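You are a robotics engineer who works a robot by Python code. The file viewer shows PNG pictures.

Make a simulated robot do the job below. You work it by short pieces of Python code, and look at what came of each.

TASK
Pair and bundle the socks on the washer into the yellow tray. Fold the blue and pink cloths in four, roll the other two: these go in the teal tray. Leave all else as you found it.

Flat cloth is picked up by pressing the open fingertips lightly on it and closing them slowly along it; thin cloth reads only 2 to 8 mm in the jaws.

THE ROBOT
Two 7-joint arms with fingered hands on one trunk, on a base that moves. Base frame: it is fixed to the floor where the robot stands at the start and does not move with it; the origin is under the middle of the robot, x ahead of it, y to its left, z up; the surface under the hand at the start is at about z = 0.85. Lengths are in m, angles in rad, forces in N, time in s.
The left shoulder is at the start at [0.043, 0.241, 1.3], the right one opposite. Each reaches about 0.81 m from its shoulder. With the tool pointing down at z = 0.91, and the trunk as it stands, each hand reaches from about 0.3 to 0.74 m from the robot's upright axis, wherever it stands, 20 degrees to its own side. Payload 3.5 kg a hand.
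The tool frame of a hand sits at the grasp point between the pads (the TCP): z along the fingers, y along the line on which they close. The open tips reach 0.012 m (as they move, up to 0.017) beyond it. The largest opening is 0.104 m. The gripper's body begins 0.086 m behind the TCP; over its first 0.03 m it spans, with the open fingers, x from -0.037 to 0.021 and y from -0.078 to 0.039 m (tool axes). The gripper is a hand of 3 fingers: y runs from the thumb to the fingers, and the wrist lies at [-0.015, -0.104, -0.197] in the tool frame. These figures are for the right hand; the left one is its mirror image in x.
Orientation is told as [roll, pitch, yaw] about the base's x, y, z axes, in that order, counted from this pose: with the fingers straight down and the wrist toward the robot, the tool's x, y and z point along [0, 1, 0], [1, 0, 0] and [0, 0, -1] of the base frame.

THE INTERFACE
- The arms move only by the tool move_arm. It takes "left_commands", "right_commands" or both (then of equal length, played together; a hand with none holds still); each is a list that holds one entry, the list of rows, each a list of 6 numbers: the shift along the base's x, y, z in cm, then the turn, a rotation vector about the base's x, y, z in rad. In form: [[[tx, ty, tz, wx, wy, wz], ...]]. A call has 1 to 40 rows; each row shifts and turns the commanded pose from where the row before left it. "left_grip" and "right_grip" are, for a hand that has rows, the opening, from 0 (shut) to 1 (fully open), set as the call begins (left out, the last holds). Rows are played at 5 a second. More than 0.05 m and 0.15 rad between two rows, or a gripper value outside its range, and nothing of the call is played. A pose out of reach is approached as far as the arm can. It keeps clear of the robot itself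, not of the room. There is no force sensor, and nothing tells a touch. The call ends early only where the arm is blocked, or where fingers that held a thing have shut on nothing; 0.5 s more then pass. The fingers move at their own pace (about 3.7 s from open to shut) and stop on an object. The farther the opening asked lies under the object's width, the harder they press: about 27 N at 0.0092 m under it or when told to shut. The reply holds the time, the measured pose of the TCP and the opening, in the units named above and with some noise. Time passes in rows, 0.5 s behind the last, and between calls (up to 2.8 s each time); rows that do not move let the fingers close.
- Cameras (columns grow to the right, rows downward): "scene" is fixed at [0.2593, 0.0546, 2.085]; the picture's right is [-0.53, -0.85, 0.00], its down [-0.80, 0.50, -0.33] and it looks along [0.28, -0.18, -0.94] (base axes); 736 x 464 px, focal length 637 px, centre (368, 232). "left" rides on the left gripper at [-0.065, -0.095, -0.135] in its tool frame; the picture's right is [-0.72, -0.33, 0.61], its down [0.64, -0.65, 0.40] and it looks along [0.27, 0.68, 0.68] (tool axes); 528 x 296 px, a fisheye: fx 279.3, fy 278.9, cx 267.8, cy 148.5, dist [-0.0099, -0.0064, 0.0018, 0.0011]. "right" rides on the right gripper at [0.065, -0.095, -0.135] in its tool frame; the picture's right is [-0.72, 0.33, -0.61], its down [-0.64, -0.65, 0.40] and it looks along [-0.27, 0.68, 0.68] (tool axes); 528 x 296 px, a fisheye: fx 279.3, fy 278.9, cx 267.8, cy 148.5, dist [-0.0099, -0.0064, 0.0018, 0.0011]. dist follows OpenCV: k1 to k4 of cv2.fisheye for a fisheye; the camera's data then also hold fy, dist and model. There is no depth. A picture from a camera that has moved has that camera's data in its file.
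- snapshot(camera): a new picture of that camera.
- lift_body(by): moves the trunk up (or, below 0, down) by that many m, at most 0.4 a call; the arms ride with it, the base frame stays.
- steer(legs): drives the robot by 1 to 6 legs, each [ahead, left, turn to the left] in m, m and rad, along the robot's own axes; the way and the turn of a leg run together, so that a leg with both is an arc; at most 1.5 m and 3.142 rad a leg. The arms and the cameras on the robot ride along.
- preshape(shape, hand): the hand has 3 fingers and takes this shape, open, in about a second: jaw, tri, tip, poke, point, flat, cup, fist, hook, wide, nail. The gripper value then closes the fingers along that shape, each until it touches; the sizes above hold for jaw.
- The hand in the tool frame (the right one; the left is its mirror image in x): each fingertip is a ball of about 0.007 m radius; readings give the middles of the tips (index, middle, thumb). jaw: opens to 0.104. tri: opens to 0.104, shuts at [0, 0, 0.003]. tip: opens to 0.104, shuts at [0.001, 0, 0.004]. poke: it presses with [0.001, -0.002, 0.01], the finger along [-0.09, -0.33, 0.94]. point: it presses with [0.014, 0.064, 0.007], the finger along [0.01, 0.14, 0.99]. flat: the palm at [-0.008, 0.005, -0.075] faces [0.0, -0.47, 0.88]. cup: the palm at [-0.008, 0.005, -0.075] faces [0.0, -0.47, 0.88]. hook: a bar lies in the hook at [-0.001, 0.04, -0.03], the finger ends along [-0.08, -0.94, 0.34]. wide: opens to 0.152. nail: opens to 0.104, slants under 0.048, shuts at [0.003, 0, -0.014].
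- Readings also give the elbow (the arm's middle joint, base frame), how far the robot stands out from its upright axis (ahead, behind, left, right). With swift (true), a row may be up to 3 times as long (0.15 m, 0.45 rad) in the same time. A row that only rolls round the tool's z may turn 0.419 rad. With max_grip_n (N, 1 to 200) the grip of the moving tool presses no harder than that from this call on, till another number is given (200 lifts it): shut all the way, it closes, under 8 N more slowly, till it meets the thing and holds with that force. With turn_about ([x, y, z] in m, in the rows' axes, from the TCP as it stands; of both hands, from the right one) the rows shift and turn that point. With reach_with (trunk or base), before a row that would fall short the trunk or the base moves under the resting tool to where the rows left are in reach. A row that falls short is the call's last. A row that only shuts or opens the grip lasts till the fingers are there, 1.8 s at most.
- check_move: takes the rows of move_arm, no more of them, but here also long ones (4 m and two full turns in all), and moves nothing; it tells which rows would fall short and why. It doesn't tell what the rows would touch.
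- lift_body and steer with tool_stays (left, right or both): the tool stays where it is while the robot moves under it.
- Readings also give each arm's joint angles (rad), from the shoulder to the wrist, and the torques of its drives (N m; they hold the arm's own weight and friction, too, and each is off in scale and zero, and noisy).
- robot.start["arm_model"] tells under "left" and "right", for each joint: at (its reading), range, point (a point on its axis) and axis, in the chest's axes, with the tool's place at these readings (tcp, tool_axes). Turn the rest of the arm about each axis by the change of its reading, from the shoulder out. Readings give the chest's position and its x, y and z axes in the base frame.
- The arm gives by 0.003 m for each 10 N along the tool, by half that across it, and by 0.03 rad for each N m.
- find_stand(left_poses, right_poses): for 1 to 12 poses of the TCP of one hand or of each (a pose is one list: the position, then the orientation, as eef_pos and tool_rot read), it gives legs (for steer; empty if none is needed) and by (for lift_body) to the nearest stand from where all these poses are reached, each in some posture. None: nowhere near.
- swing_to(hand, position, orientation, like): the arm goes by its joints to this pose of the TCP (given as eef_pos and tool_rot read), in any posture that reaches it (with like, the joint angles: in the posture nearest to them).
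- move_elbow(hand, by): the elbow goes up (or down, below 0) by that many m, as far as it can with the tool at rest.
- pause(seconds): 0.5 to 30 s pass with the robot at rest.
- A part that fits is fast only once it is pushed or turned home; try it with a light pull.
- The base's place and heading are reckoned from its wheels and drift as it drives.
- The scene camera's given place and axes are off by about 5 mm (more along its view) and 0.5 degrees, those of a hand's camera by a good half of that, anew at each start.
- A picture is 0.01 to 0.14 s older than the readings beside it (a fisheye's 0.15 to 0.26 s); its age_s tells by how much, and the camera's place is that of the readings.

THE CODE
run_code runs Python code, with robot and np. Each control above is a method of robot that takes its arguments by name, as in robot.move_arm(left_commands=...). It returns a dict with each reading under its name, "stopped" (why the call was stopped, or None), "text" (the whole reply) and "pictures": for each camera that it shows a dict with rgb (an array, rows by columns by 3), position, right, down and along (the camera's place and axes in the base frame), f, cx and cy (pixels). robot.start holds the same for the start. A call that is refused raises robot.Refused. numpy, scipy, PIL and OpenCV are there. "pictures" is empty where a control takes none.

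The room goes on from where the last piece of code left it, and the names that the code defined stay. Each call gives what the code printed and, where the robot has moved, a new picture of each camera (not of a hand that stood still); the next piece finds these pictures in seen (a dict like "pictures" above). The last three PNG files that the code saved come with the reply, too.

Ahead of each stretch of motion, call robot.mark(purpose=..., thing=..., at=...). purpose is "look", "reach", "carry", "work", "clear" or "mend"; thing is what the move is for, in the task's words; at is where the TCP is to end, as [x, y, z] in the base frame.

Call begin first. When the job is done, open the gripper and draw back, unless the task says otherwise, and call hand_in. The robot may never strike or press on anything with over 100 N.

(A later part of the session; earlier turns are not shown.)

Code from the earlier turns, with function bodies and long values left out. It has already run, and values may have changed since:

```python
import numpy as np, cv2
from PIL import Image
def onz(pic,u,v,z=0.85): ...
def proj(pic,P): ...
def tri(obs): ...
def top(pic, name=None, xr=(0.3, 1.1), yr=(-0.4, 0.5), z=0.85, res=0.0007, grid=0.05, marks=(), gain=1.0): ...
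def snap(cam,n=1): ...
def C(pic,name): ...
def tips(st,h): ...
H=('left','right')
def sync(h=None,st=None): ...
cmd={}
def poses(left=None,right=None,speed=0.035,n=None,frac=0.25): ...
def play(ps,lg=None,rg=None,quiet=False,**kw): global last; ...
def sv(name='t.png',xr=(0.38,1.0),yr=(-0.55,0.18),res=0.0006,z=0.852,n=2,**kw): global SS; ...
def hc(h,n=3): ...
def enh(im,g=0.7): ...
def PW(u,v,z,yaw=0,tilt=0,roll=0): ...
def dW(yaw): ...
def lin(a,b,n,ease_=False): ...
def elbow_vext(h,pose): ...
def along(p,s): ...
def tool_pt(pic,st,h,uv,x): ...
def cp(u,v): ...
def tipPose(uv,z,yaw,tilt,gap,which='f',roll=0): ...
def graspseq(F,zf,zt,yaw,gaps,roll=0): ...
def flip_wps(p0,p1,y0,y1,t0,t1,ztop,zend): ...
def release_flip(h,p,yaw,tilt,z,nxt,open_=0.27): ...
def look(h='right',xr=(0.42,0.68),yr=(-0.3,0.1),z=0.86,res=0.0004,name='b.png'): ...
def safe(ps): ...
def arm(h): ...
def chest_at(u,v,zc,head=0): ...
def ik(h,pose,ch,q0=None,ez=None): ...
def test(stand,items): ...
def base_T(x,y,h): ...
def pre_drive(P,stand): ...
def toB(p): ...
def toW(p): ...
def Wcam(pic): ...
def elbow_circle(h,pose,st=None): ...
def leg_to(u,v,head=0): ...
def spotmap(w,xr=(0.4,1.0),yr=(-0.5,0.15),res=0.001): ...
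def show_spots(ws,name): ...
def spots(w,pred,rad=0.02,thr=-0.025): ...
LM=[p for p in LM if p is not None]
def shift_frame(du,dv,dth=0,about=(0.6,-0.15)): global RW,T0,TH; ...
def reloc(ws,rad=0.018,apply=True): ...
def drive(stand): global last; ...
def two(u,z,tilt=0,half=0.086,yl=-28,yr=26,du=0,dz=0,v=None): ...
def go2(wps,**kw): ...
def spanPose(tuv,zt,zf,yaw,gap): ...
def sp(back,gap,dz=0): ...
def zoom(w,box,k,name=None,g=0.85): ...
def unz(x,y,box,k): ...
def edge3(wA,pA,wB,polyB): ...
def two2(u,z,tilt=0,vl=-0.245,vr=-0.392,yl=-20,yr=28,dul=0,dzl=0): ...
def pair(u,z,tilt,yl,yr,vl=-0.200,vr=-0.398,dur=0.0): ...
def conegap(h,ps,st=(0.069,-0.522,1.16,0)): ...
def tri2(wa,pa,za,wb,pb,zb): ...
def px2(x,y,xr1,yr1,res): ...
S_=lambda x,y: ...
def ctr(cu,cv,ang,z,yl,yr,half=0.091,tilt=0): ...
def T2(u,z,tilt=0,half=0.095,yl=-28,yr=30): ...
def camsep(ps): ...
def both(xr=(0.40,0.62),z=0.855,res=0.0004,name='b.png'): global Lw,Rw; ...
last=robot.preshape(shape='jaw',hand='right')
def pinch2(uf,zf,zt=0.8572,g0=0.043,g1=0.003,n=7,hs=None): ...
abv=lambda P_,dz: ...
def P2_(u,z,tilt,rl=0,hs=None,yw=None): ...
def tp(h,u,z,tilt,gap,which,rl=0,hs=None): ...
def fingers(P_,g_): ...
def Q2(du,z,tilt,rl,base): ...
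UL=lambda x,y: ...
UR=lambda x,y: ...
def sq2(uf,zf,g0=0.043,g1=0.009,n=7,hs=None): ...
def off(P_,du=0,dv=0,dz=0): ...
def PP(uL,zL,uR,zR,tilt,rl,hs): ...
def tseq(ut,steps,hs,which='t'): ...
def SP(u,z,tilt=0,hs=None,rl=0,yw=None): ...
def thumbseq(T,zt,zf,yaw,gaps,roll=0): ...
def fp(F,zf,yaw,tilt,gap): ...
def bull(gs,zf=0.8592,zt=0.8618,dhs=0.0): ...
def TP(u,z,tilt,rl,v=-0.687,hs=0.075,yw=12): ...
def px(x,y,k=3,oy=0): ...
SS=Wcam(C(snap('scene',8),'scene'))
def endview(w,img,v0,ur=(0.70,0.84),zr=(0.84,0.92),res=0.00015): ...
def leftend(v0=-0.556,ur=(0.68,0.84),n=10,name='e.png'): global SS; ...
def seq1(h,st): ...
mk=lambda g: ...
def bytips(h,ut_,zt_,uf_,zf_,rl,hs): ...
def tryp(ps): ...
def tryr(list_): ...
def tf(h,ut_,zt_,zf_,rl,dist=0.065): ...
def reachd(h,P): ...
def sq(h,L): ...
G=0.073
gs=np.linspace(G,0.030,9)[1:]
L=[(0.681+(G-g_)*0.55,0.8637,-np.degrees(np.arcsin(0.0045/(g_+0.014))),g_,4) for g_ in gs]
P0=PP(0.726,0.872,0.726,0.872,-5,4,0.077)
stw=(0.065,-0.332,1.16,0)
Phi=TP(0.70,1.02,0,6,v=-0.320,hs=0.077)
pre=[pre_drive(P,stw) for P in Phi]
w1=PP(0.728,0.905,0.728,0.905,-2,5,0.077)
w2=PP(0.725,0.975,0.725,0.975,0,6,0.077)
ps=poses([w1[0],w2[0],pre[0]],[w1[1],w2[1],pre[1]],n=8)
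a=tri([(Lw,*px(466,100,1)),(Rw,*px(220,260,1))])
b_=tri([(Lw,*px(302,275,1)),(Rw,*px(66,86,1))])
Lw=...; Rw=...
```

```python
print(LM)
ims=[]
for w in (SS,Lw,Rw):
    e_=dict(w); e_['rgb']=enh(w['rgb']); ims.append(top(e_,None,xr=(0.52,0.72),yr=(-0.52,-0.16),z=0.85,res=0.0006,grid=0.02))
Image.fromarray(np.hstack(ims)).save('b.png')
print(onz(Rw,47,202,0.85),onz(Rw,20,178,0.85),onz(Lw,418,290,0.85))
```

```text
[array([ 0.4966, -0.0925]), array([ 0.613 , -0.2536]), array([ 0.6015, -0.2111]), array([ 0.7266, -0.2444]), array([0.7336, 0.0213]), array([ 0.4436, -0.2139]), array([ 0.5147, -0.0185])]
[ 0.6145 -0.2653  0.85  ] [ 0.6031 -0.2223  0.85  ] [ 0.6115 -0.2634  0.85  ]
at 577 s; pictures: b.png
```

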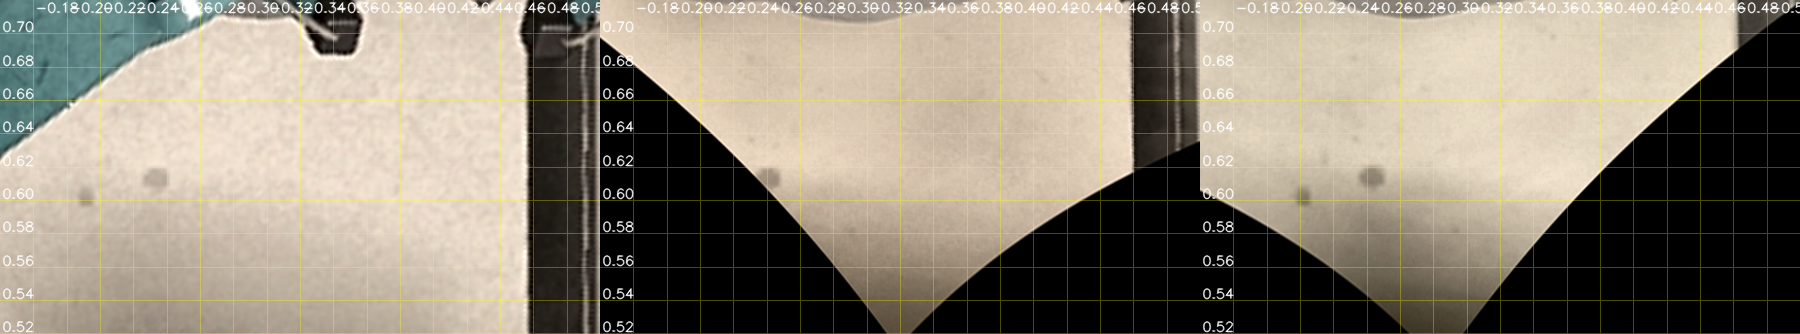

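```python
shift_frame(0.001,-0.009); vc=-0.318
print([toW(cmd[h][0]) for h in H])
wp=[PP(0.705,0.975,0.705,0.975,0,6,0.077),PP(0.695,0.948,0.695,0.948,-3,6,0.077),PP(0.655,0.915,0.655,0.915,-12,5,0.077),PP(0.612,0.887,0.612,0.887,-22,4,0.077),PP(0.585,0.876,0.585,0.876,-30,3,0.077)]
robot.mark(purpose='mend',thing='grey cloth (to be rolled again)',at=[float(x) for x in (wp[-1][0][0]+wp[-1][1][0])/2])
ps=poses([w[0] for w in wp],[w[1] for w in wp],n=13); print(camsep(ps)); safe(ps); play(ps)
print(toW(tips(last,'left')),toW(tips(last,'right')),toW(last['left_elbow']),toW(last['right_elbow']))
both(xr=(0.50,0.72),z=0.857,name='b.png')
sv('t.png',xr=(0.44,0.76),yr=(-0.50,-0.14),res=0.0004,grid=0.05)
```

```text
[array([ 0.7023, -0.2382,  1.0196]), array([ 0.7018, -0.3927,  1.0201])]
0.09417940612654573
t 580.9 stopped None
  l [ 0.6198 -0.0926  0.8762] W [ 0.5848 -0.2412] err mm [-0.1 -0.3  0.2] rot [ 0.     0.004 -0.   ] gap 0.0113 tipz [0.8791 0.8791 0.8696] tq [11.99, 0.19, 5.89, 1.22, -0.9, -0.33, 0.04]
  r [ 0.6548 -0.2424  0.8765] W [ 0.5849 -0.3951] err mm [-0.1 -0.1  0.5] rot [-0.001 -0.001 -0.001] gap 0.0062 tipz [0.8768 0.8767 0.8684] tq [10.81, -0.12, 5.27, 0.55, -0.73, -0.42, 0.05]
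  rows 13 wall 19 s
[[ 0.5949 -0.2505  0.8791]
 [ 0.5983 -0.2328  0.8791]
 [ 0.5759 -0.2406  0.8696]] [[ 0.592  -0.3865  0.8768]
 [ 0.5951 -0.4034  0.8767]
 [ 0.5752 -0.3958  0.8684]] [0.4069 0.0698 1.126 ] [ 0.4156 -0.7043  1.128 ]
at 581 s; pictures: scene, right, left, b.png, t.png
```

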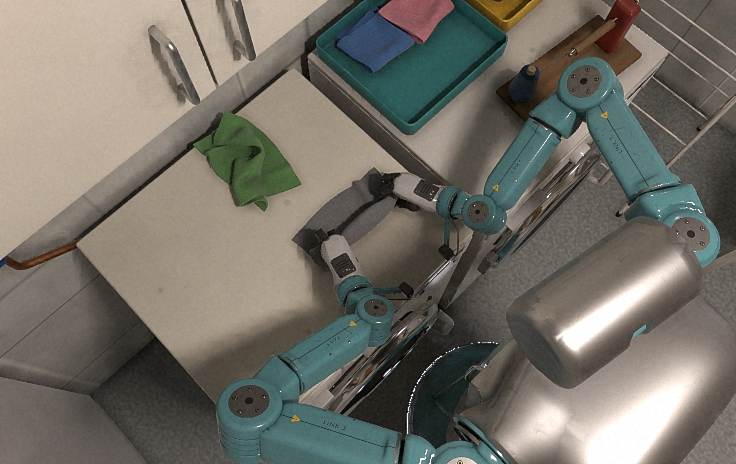

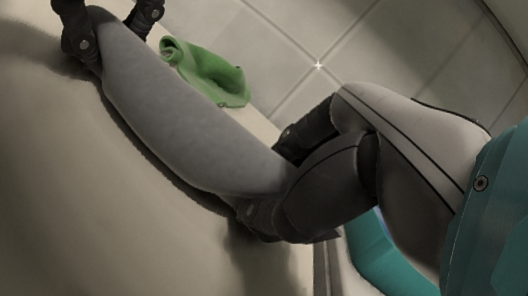

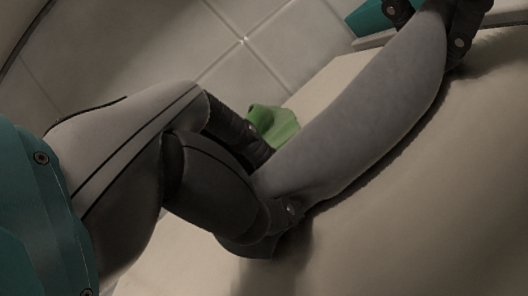

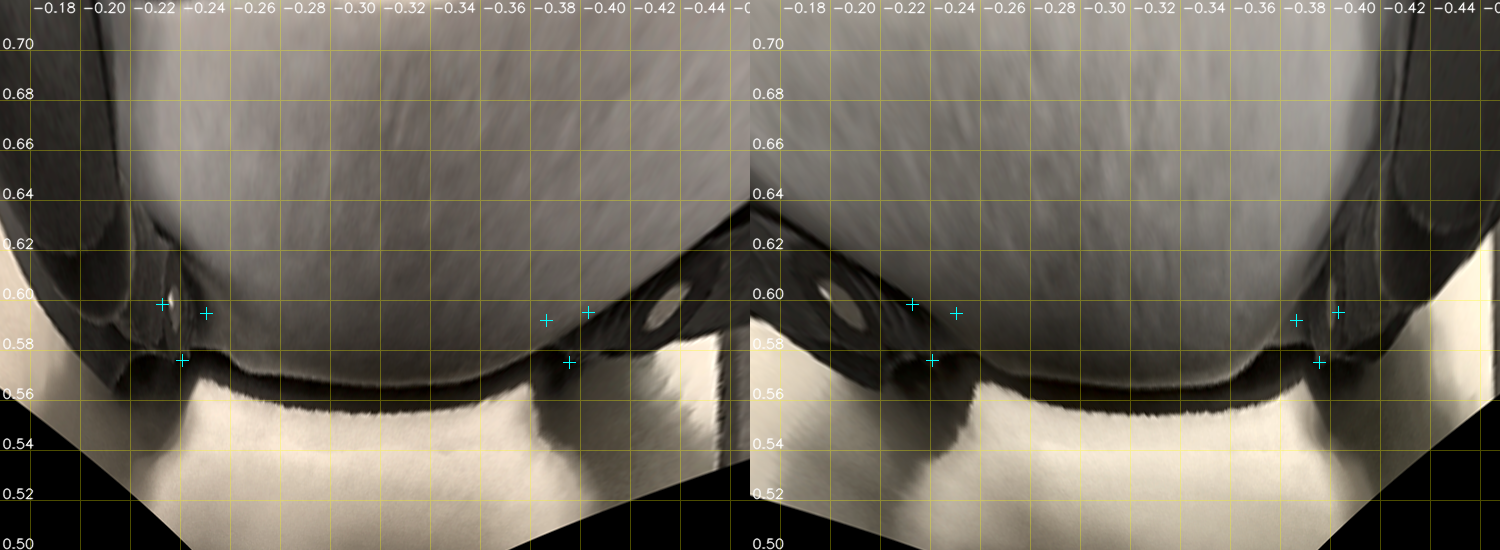

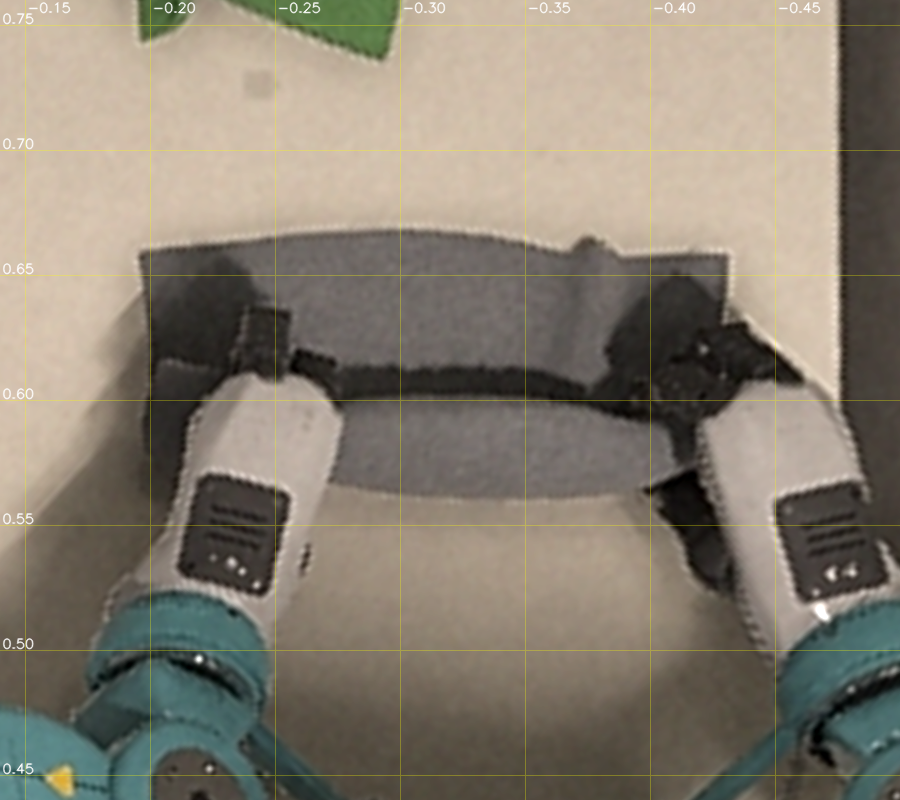

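```python
hs=0.075
path=[(0.575-0.0065*i,0.869-0.0005*i,0.595-0.0008*i,0.878+0.0003*i,3) for i in range(1,13)]
o={h:[bytips(h,*p,hs) for p in path] for h in H}
print([(round(g,3),round(t,1)) for _,g,t in o['left']][::3])
ps={h:[x[0] for x in o[h]] for h in H}; g=o['left'][-1][1]
robot.mark(purpose='mend',thing='grey cloth (to be rolled again)',at=[float(x) for x in (ps['left'][-1][0]+ps['right'][-1][0])/2])
safe(ps); play(ps,lg=g/0.104,rg=g/0.104,max_grip_n=20)
print(toW(tips(last,'left')),toW(tips(last,'right')))
both(xr=(0.47,0.69),z=0.86,name='b.png')
sv('t.png',xr=(0.44,0.76),yr=(-0.50,-0.14),res=0.0004,grid=0.05)
```

```text
[(np.float64(0.014), np.float64(-20.5)), (np.float64(0.031), np.float64(-15.6)), (np.float64(0.049), np.float64(-13.4)), (np.float64(0.067), np.float64(-12.2))]
Traceback (most recent call last):
  File "code258", line 7, in <module>
    safe(ps); play(ps,lg=g/0.104,rg=g/0.104,max_grip_n=20)
              ~~~~^^^^^^^^^^^^^^^^^^^^^^^^^^^^^^^^^^^^^^^^
  File "code7", line 61, in play
    t=time.time(); r=robot.move_arm(**a); last=r; LOG.append(r)
                     ~~~~~~~~~~~~~~^^^^^
Refused: row 1 steps farther than a row can; nothing moved
at 581 s; pictures: scene
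```

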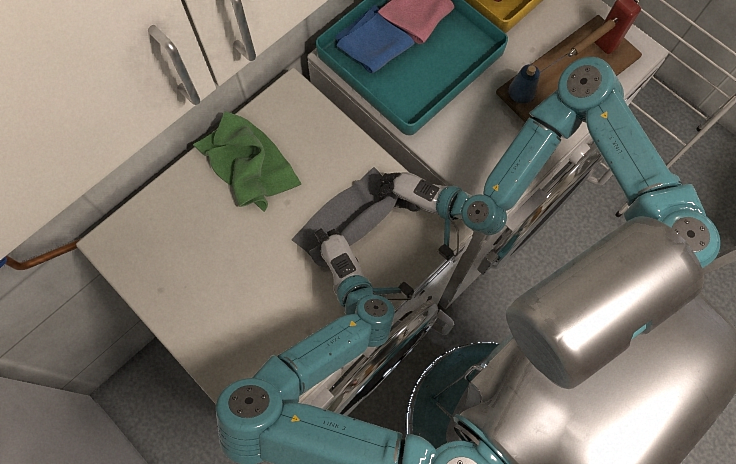

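```python
path=[(0.570,0.8665,0.595,0.8785,3)]+[(0.575-0.0065*i,0.867-0.0004*i,0.595-0.0008*i,0.879+0.0003*i,3) for i in range(2,13)]
o={h:[bytips(h,*p,hs) for p in path] for h in H}
print([(round(g,3),round(t,1)) for _,g,t in o['left']])
ps={h:[x[0] for x in o[h]] for h in H}; g=o['left'][-1][1]
safe(ps); play(ps,lg=g/0.104,rg=g/0.104,max_grip_n=20)
print(toW(tips(last,'left')),toW(tips(last,'right')))
both(xr=(0.47,0.69),z=0.86,name='b.png')
sv('t.png',xr=(0.44,0.76),yr=(-0.50,-0.14),res=0.0004,grid=0.05)
```

```text
[(np.float64(0.014), np.float64(-25.2)), (np.float64(0.021), np.float64(-22.7)), (np.float64(0.026), np.float64(-20.4)), (np.float64(0.032), np.float64(-18.7)), (np.float64(0.038), np.float64(-17.4)), (np.float64(0.044), np.float64(-16.3)), (np.float64(0.05), np.float64(-15.4)), (np.float64(0.055), np.float64(-14.7)), (np.float64(0.061), np.float64(-14.1)), (np.float64(0.067), np.float64(-13.6)), (np.float64(0.073), np.float64(-13.1)), (np.float64(0.079), np.float64(-12.7))]
t 583.6 stopped None
  l [ 0.5747 -0.0956  0.8763] W [ 0.5402 -0.2339] err mm [-0.1 -0.7  0.5] rot [ 0.001 -0.003 -0.002] gap 0.0774 tipz [0.8831 0.8818 0.8629] tq [11.69, -0.16, 5.85, 0.88, -0.65, -0.27, 0.01]
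  r [ 0.613  -0.2599  0.876 ] W [ 0.5402 -0.4026] err mm [-0.3  0.   0.2] rot [ 0.003 -0.002  0.   ] gap 0.0776 tipz [0.8819 0.8831 0.8622] tq [10.16, 0.4, 5.29, 0.18, -0.72, -0.33, 0.06]
  rows 12 wall 8 s
[[ 0.5838 -0.2501  0.8831]
 [ 0.5869 -0.2334  0.8818]
 [ 0.4953 -0.2241  0.8629]] [[ 0.5836 -0.3868  0.8819]
 [ 0.5886 -0.4041  0.8831]
 [ 0.4952 -0.4111  0.8622]]
at 584 s; pictures: scene, right, left, b.png, t.png
```

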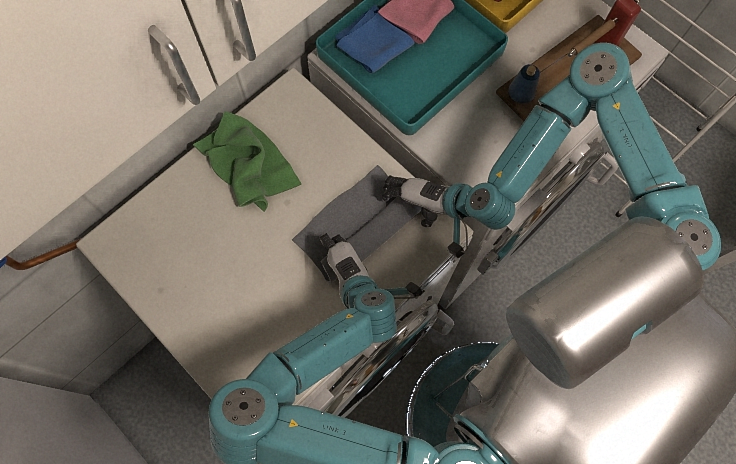

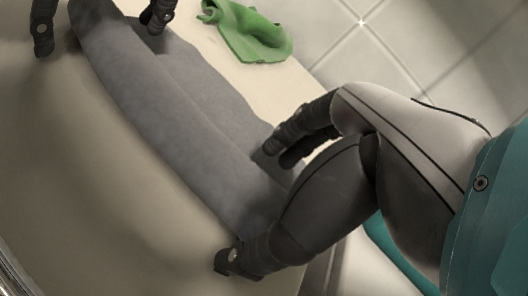

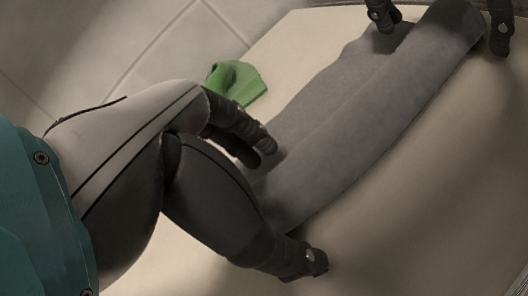

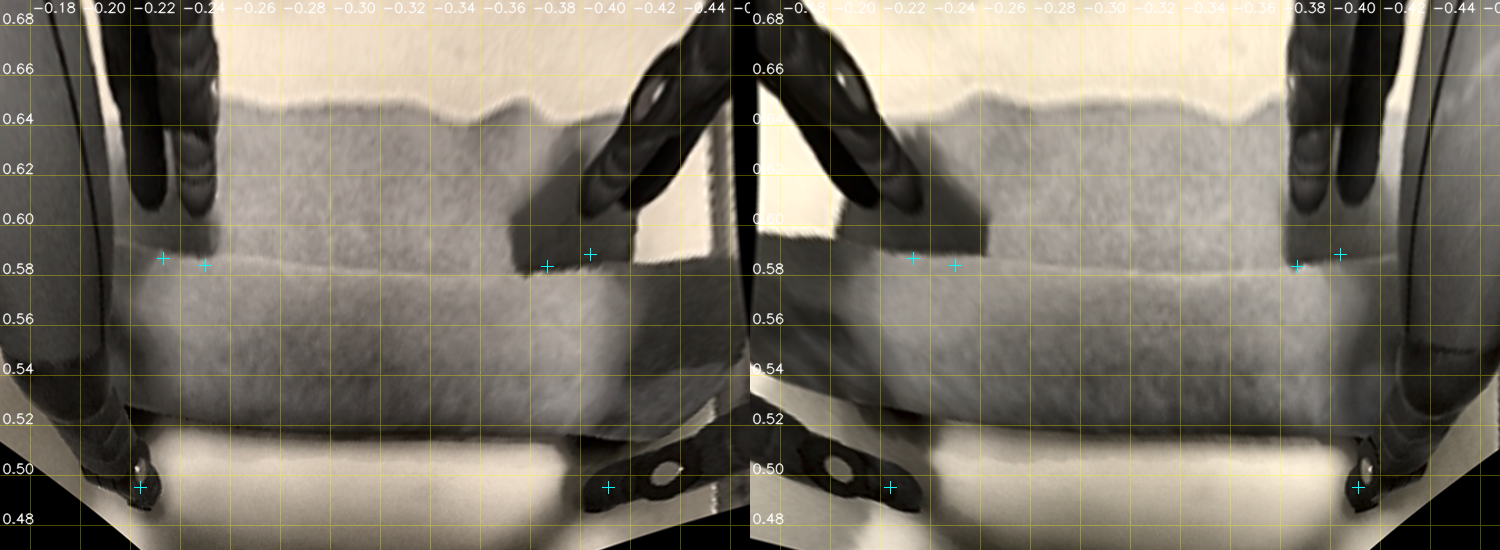

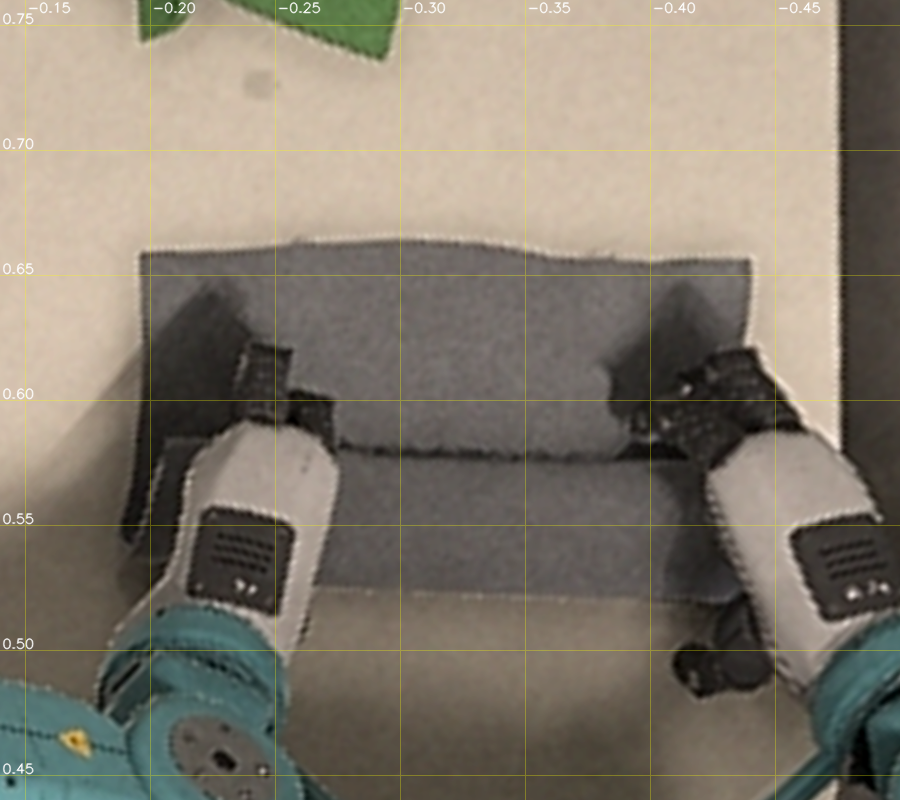

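```python
SS=Wcam(C(snap('scene',16),'scene')); G_=(np.clip((SS['rgb']/130.)**0.6,0,1)*255).astype(np.uint8)
c_=proj(SS,np.array([[0.55,-0.195,0.86],[0.55,-0.46,0.86]])); print(c_)
a=cv2.resize(G_[235:295,295:365],None,fx=12,fy=12,interpolation=cv2.INTER_LANCZOS4)
b_=cv2.resize(G_[170:230,370:440],None,fx=12,fy=12,interpolation=cv2.INTER_LANCZOS4)
Image.fromarray(np.hstack([a,b_])).save('z.png')
Image.fromarray(np.vstack([np.array(Image.fromarray(enh(w['rgb'])).resize((1584,888),Image.BICUBIC)) for w in (Lw,Rw)])).save('h.png')
```

```text
[[327.4446 275.6301]
 [419.9566 189.9231]]
at 584 s; pictures: z.png, h.png
```

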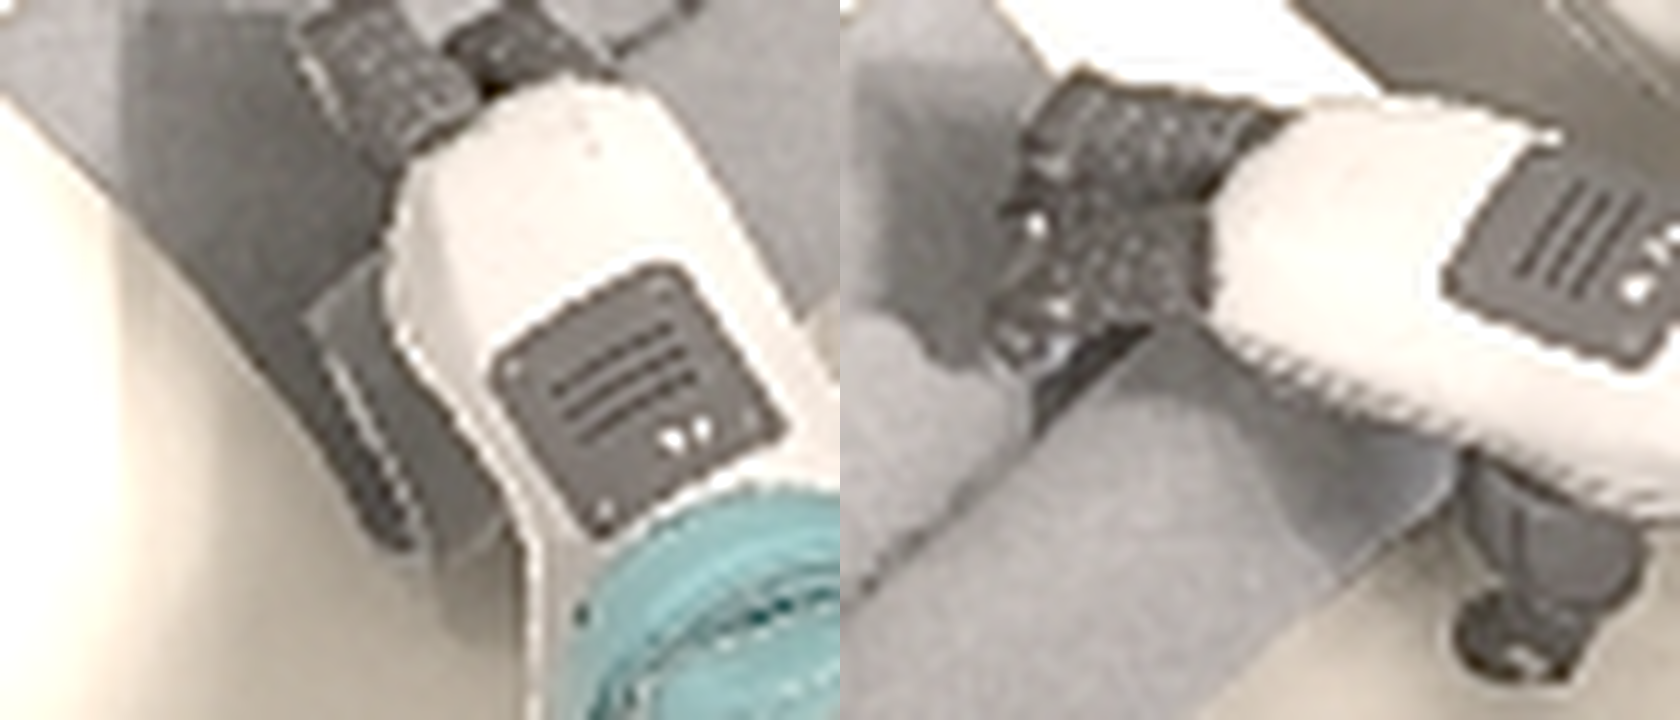

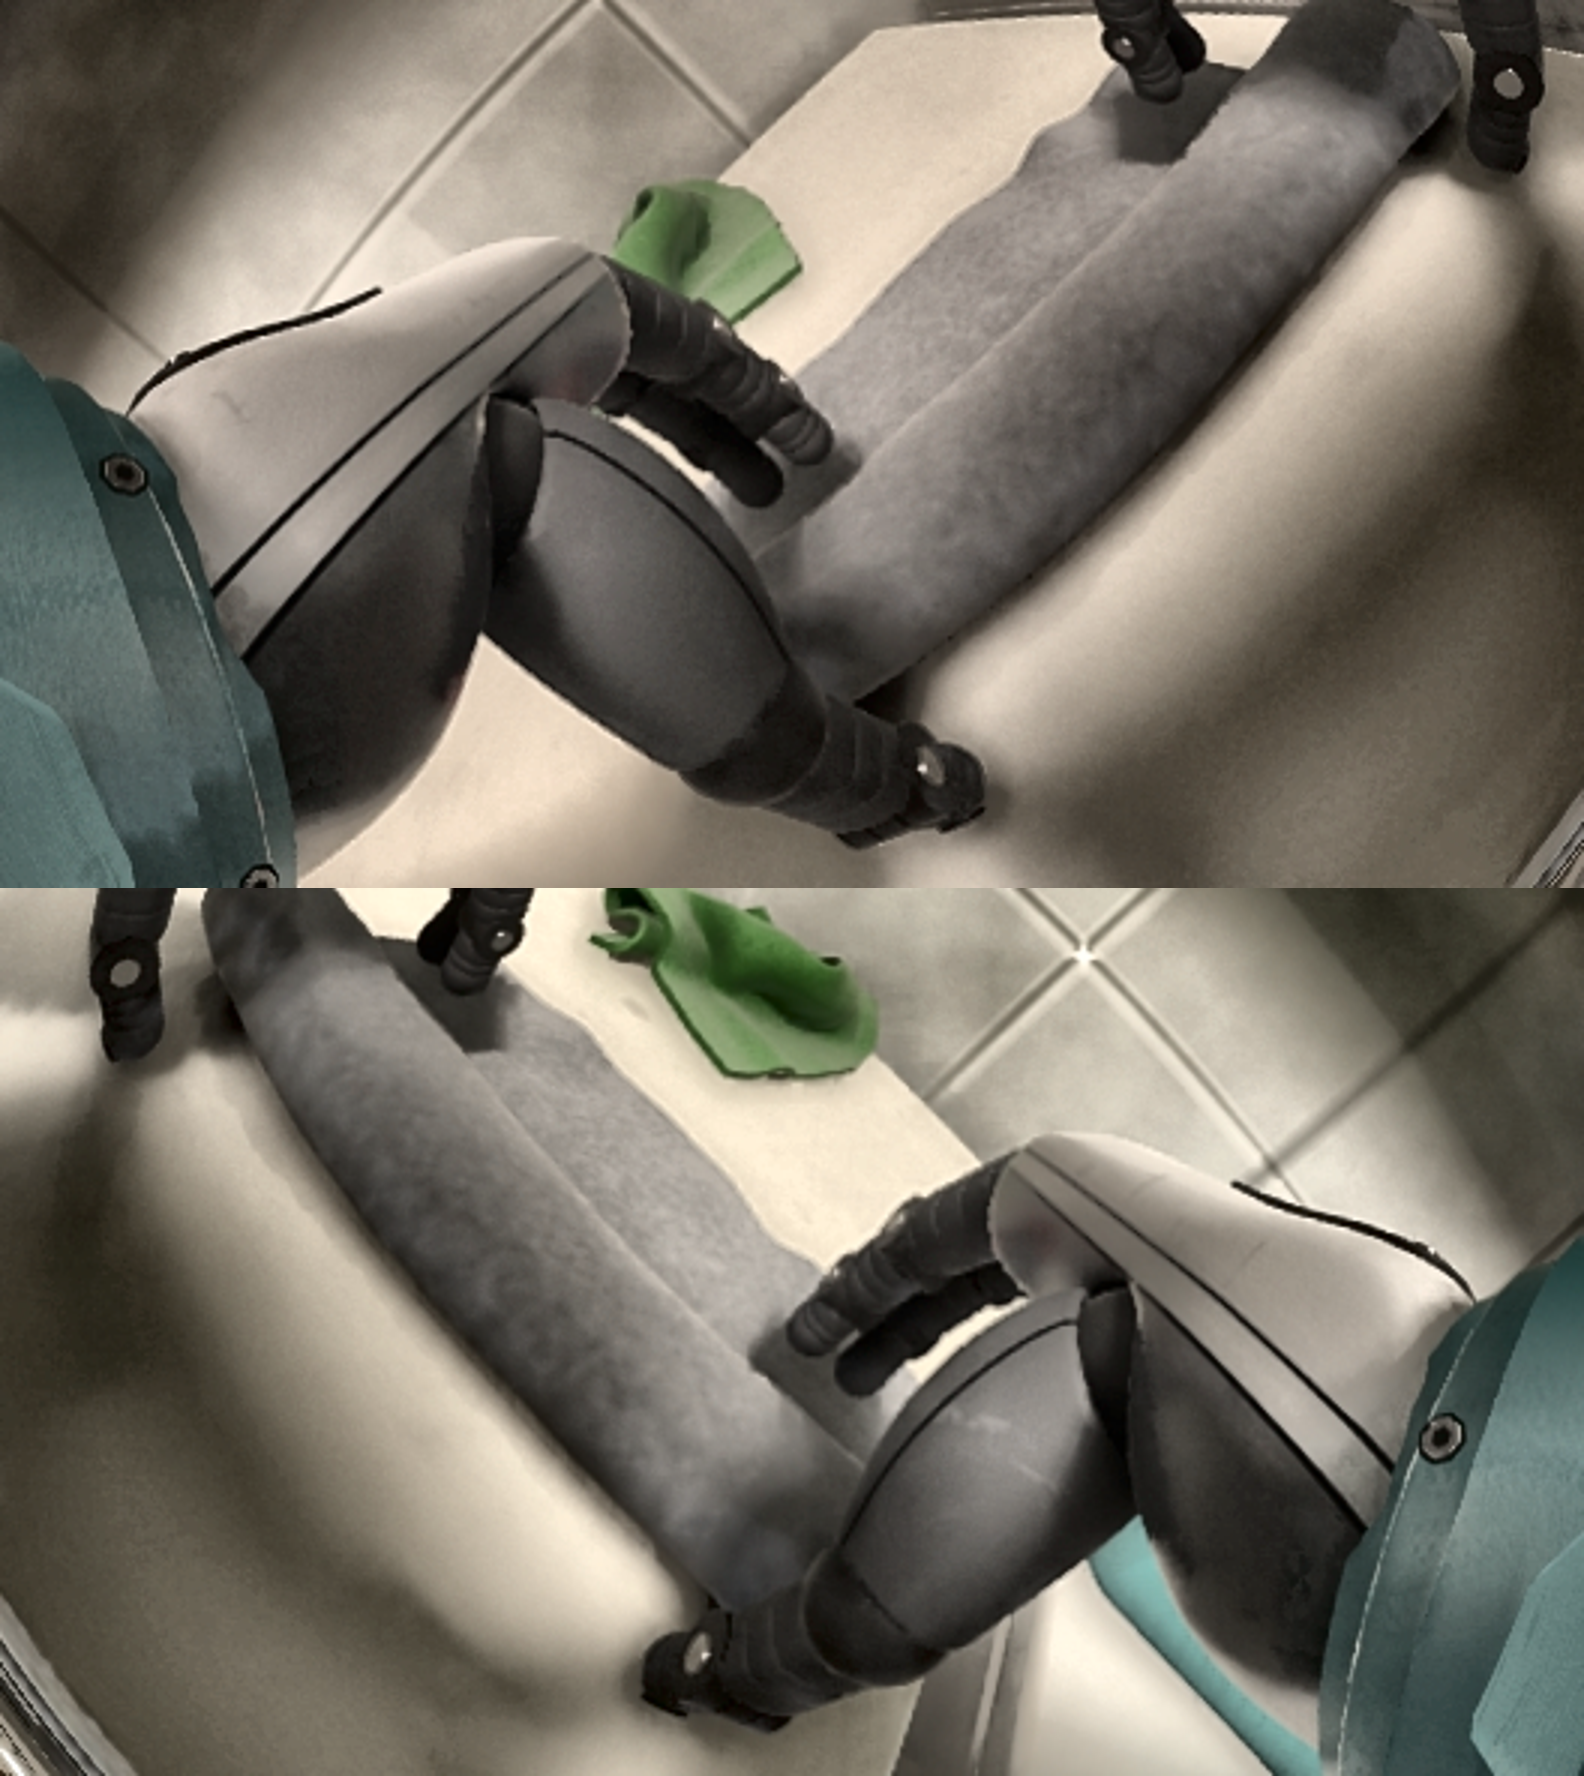

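```python
vc=-0.322; hs=0.067
def tipseq(h,L,hs): 
    o=[bytips(h,*p,hs) for p in L]; return [x[0] for x in o],o[-1][1],[round(x[2],1) for x in o]
def mkL(d): return [(0.497+d,0.865,0.583+d*0.5,0.884,3),(0.501+d,0.867,0.579+d*0.7,0.884,3),(0.505+d,0.868,0.575+d,0.883,3),(0.507+d,0.868,0.571+d,0.880,3),(0.507+d,0.867,0.569+d,0.874,3),(0.507+d,0.866,0.569+d,0.8682,3)]
ps={}
for h,d in (('left',0.003),('right',-0.002)):
    ps[h],g,t_=tipseq(h,mkL(d),hs); print(g,t_)
robot.mark(purpose='reach',thing='grey cloth',at=[float(x) for x in (ps['left'][-1][0]+ps['right'][-1][0])/2])
safe(ps); play(ps,lg=g/0.104,rg=g/0.104)
print(toW(tips(last,'left')),toW(tips(last,'right')))
both(xr=(0.47,0.69),z=0.865,name='b.png')
def ends(name='z.png',n=10,uc=0.55):
    global SS
    SS=Wcam(C(snap('scene',n),'scene')); G_=(np.clip((SS['rgb']/130.)**0.65,0,1)*255).astype(np.uint8)
    c_=proj(SS,np.array([[uc,vc+0.115,0.87],[uc,vc-0.13,0.87]])).astype(int)
    ims=[cv2.resize(G_[y-27:y+27,x-30:x+30],None,fx=9,fy=9,interpolation=cv2.INTER_LANCZOS4) for x,y in c_]
    e=endview(SS,G_,vc+0.118,ur=(uc-0.06,uc+0.07),zr=(0.84,0.92),res=0.08/486.5)[:486]
    e=cv2.resize(e,(e.shape[1],486))
    Image.fromarray(np.hstack([e]+ims)).save(name)
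ends()
```

```text
0.04942328469969148 [np.float64(-12.4), np.float64(-12.2), np.float64(-11.8), np.float64(-10.4), np.float64(-6.3), np.float64(-2.0)]
0.04942328469969148 [np.float64(-12.1), np.float64(-11.9), np.float64(-11.8), np.float64(-10.4), np.float64(-6.3), np.float64(-2.0)]
t 585.3 stopped None
  l [ 0.5785 -0.1106  0.871 ] W [ 0.5405 -0.2494] err mm [-0.1 -1.3  0.4] rot [-0.002 -0.002 -0.   ] gap 0.0497 tipz [0.8686 0.8671 0.8668] tq [11.82, 0.24, 6.04, 0.23, -0.67, -0.02, 0.11]
  r [ 0.6062 -0.254   0.8717] W [ 0.535  -0.3953] err mm [-1.   0.2  1.1] rot [-0.    -0.003 -0.   ] gap 0.049 tipz [0.8687 0.8683 0.867 ] tq [11.05, 0.26, 5.27, -0.34, -0.52, -0.24, 0.05]
  rows 6 wall 5 s
[[ 0.5711 -0.2619  0.8686]
 [ 0.5739 -0.2458  0.8671]
 [ 0.5086 -0.243   0.8668]] [[ 0.565  -0.3831  0.8687]
 [ 0.5685 -0.3995  0.8683]
 [ 0.5025 -0.4024  0.867 ]]
at 585 s; pictures: scene, right, left, b.png, z.png
```

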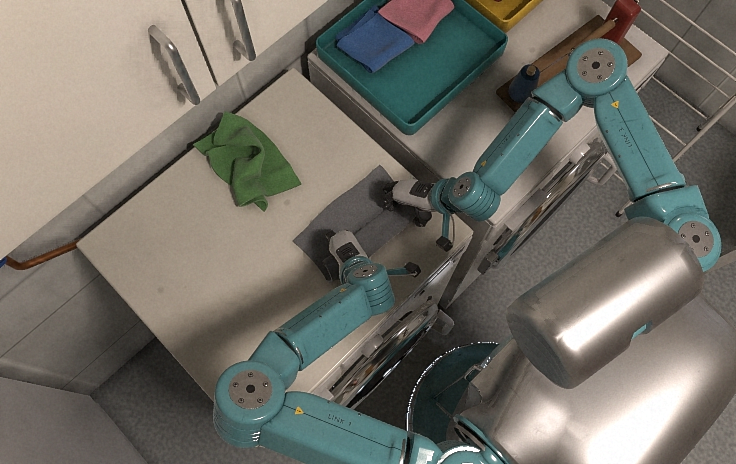

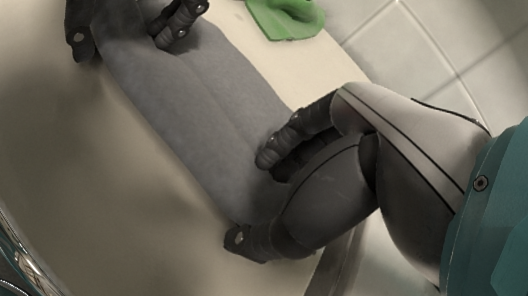

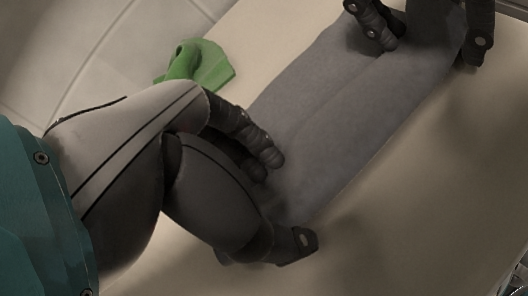

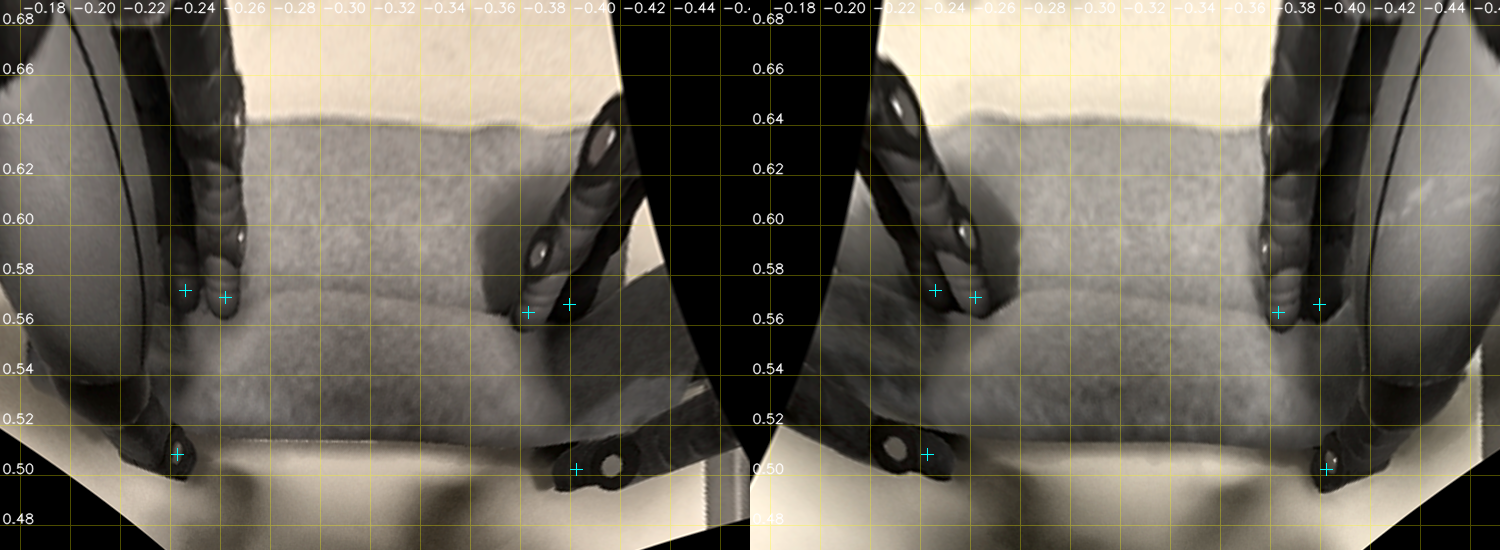

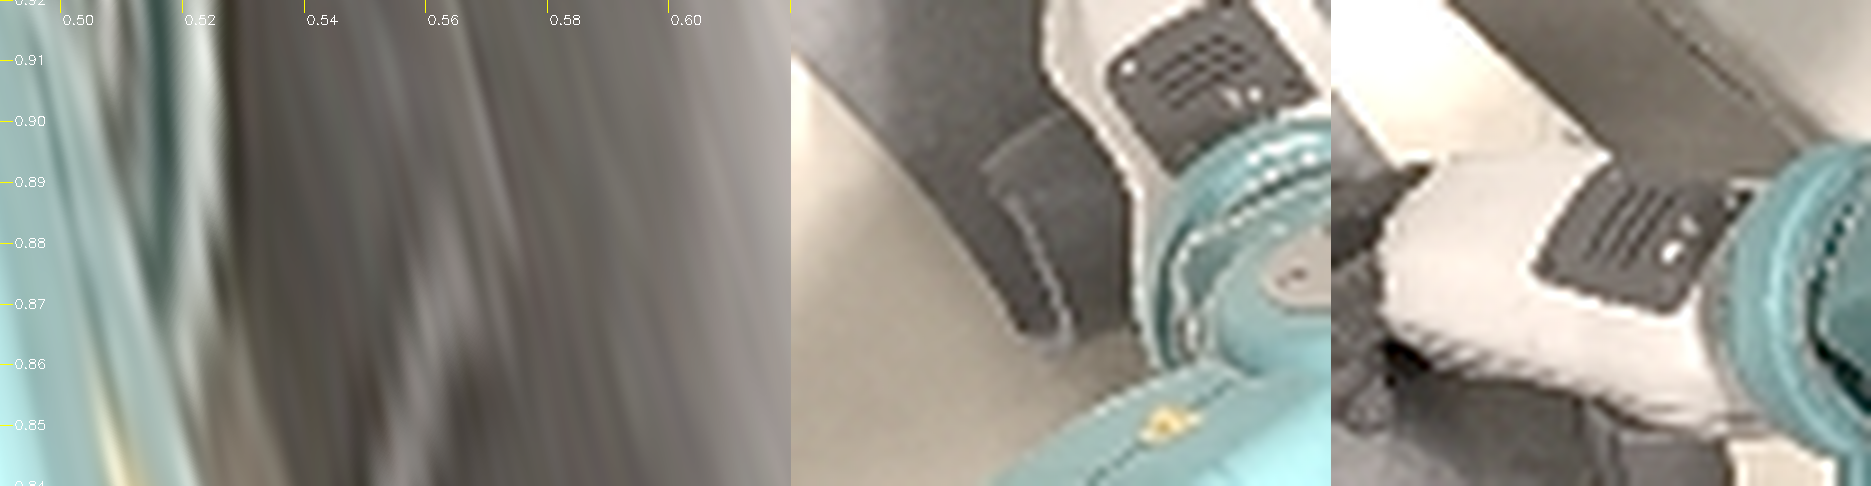

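```python
uf={'left':0.571,'right':0.565}
gs=np.linspace(0.049,0.008,9)[1:]
ps={h:[tp(h,uf[h]-0.003*i/7,0.868,-np.degrees(np.arcsin(0.0015/(g_+0.014))),g_,'f',3,hs=hs) for i,g_ in enumerate(gs)] for h in H}
robot.mark(purpose='work',thing='grey cloth',at=[float(x) for x in (ps['left'][-1][0]+ps['right'][-1][0])/2])
safe(ps); play(ps,lg=0,rg=0,max_grip_n=10)
print(last['left_fingertips'],last['right_fingertips'])
both(xr=(0.47,0.69),z=0.865,name='b.png'); ends()
```

```text
t 587.5 stopped None
  l [ 0.5952 -0.1106  0.8718] W [ 0.5568 -0.2532] err mm [-0.1 -0.8  1.1] rot [-0.002 -0.004 -0.002] gap 0.0001 tipz [0.8676 0.8668 0.867 ] tq [11.41, 0.04, 4.78, -0.01, -0.1, -0.11, -0.02]
  r [ 0.6208 -0.2466  0.8718] W [ 0.5509 -0.3915] err mm [-0.2  0.   1.1] rot [-0.004 -0.004 -0.001] gap 0.0 tipz [0.8678 0.8668 0.8662] tq [10.21, -0.67, 4.66, -0.21, -0.17, -0.09, 0.0]
  rows 8 wall 11 s
[[-0.0067, 0.0048, 0.0049], [0.0125, 0.005, 0.0047], [0.0006, -0.0185, 0.0035]] [[0.0064, 0.0039, 0.0046], [-0.0107, 0.0048, 0.0049], [0.0001, -0.0172, 0.0044]]
at 588 s; pictures: scene, right, left, b.png, z.png
```

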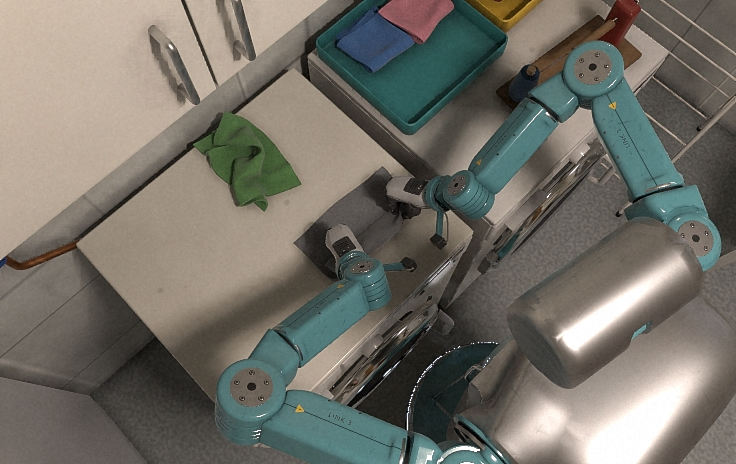

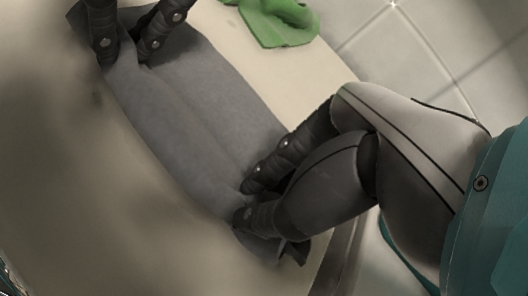

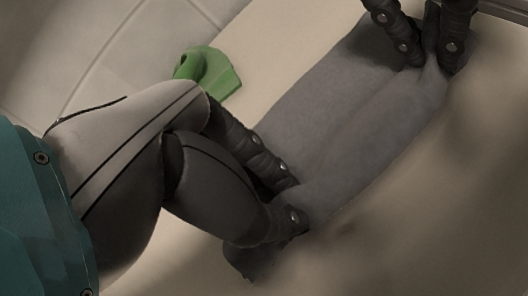

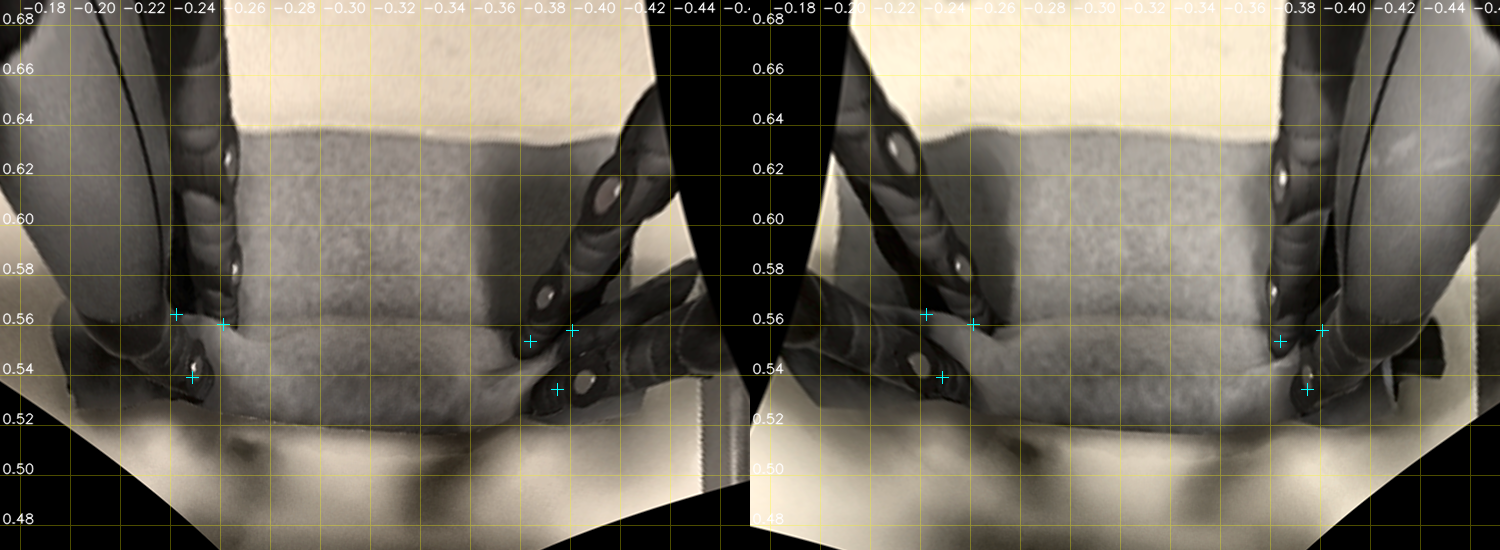

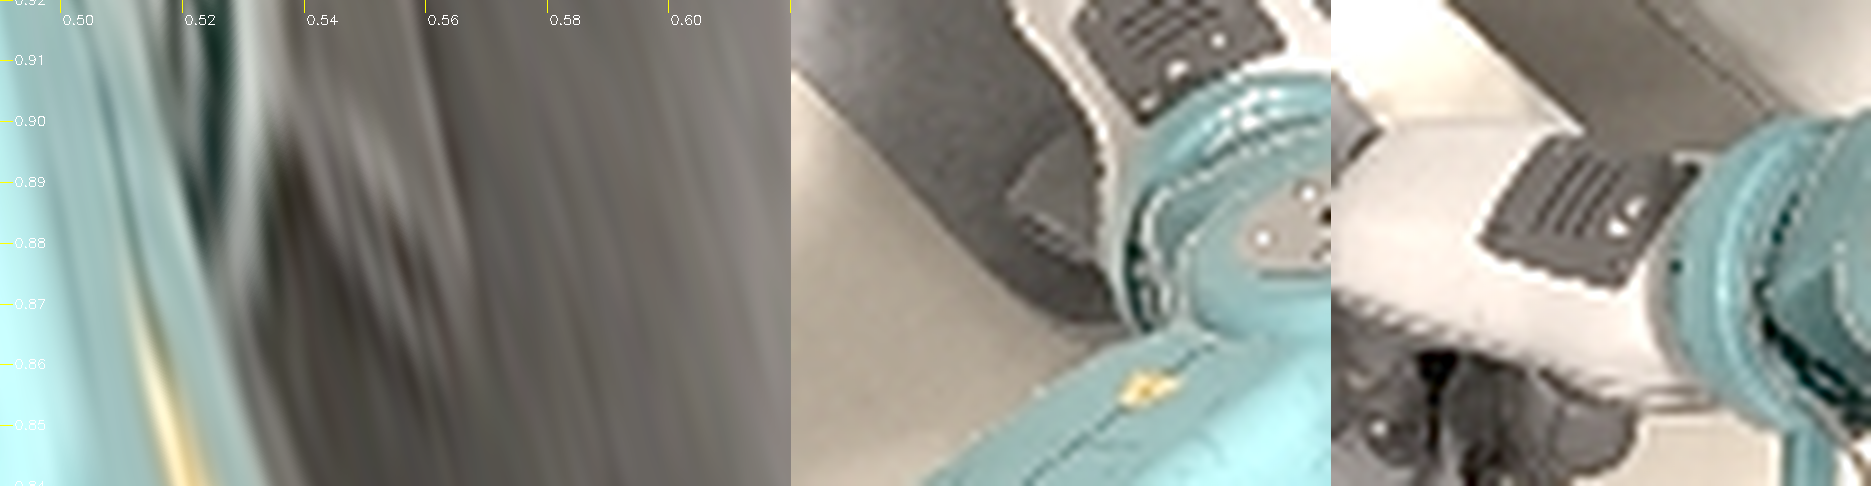

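```python
wp=[PP(0.556,0.883,0.551,0.883,10,5,0.073),PP(0.555,0.892,0.551,0.892,28,9,0.076),PP(0.554,0.893,0.551,0.893,48,11,0.077)]
print([[round(reachd(h,P),4) for h,P in zip(H,w)] for w in wp])
ps=poses([w[0] for w in wp],[w[1] for w in wp],n=9); print(camsep(ps)); safe(ps); play(ps)
print(last['left_fingertips'],last['right_fingertips'],last['left_joint angles'])
both(xr=(0.47,0.69),z=0.87,name='b.png'); ends()
```

```text
[[np.float64(0.3717), np.float64(0.3717)], [np.float64(0.4323), np.float64(0.4327)], [np.float64(0.5052), np.float64(0.5064)]]
0.061292549126213666
t 589.8 stopped None
  l [ 0.5916 -0.1055  0.894 ] W [ 0.5544 -0.2474] err mm [ 0.9 -2.3  1. ] rot [-0.003 -0.002  0.003] gap 0.0 tipz [0.8903 0.8879 0.9034] tq [15.48, 0.69, 5.19, -1.85, -0.08, -0.59, -0.14]
  r [ 0.6229 -0.2523  0.8943] W [ 0.5516 -0.3975] err mm [0.2 1.6 1.3] rot [ 0.008 -0.     0.001] gap 0.0 tipz [0.8922 0.8876 0.9035] tq [14.34, 0.77, 4.8, -1.84, -0.06, -0.69, -0.22]
  rows 9 wall 12 s
[[-0.0059, 0.0023, 0.0042], [0.0113, 0.003, 0.0037], [-0.0018, -0.0159, 0.004]] [[0.0052, 0.0001, 0.0041], [-0.0104, 0.0038, 0.0037], [0.0002, -0.0157, 0.0038]] [1.817, 0.319, -1.918, 1.244, 1.993, -1.339, 0.754]
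at 590 s; pictures: scene, right, left, b.png, z.png
```

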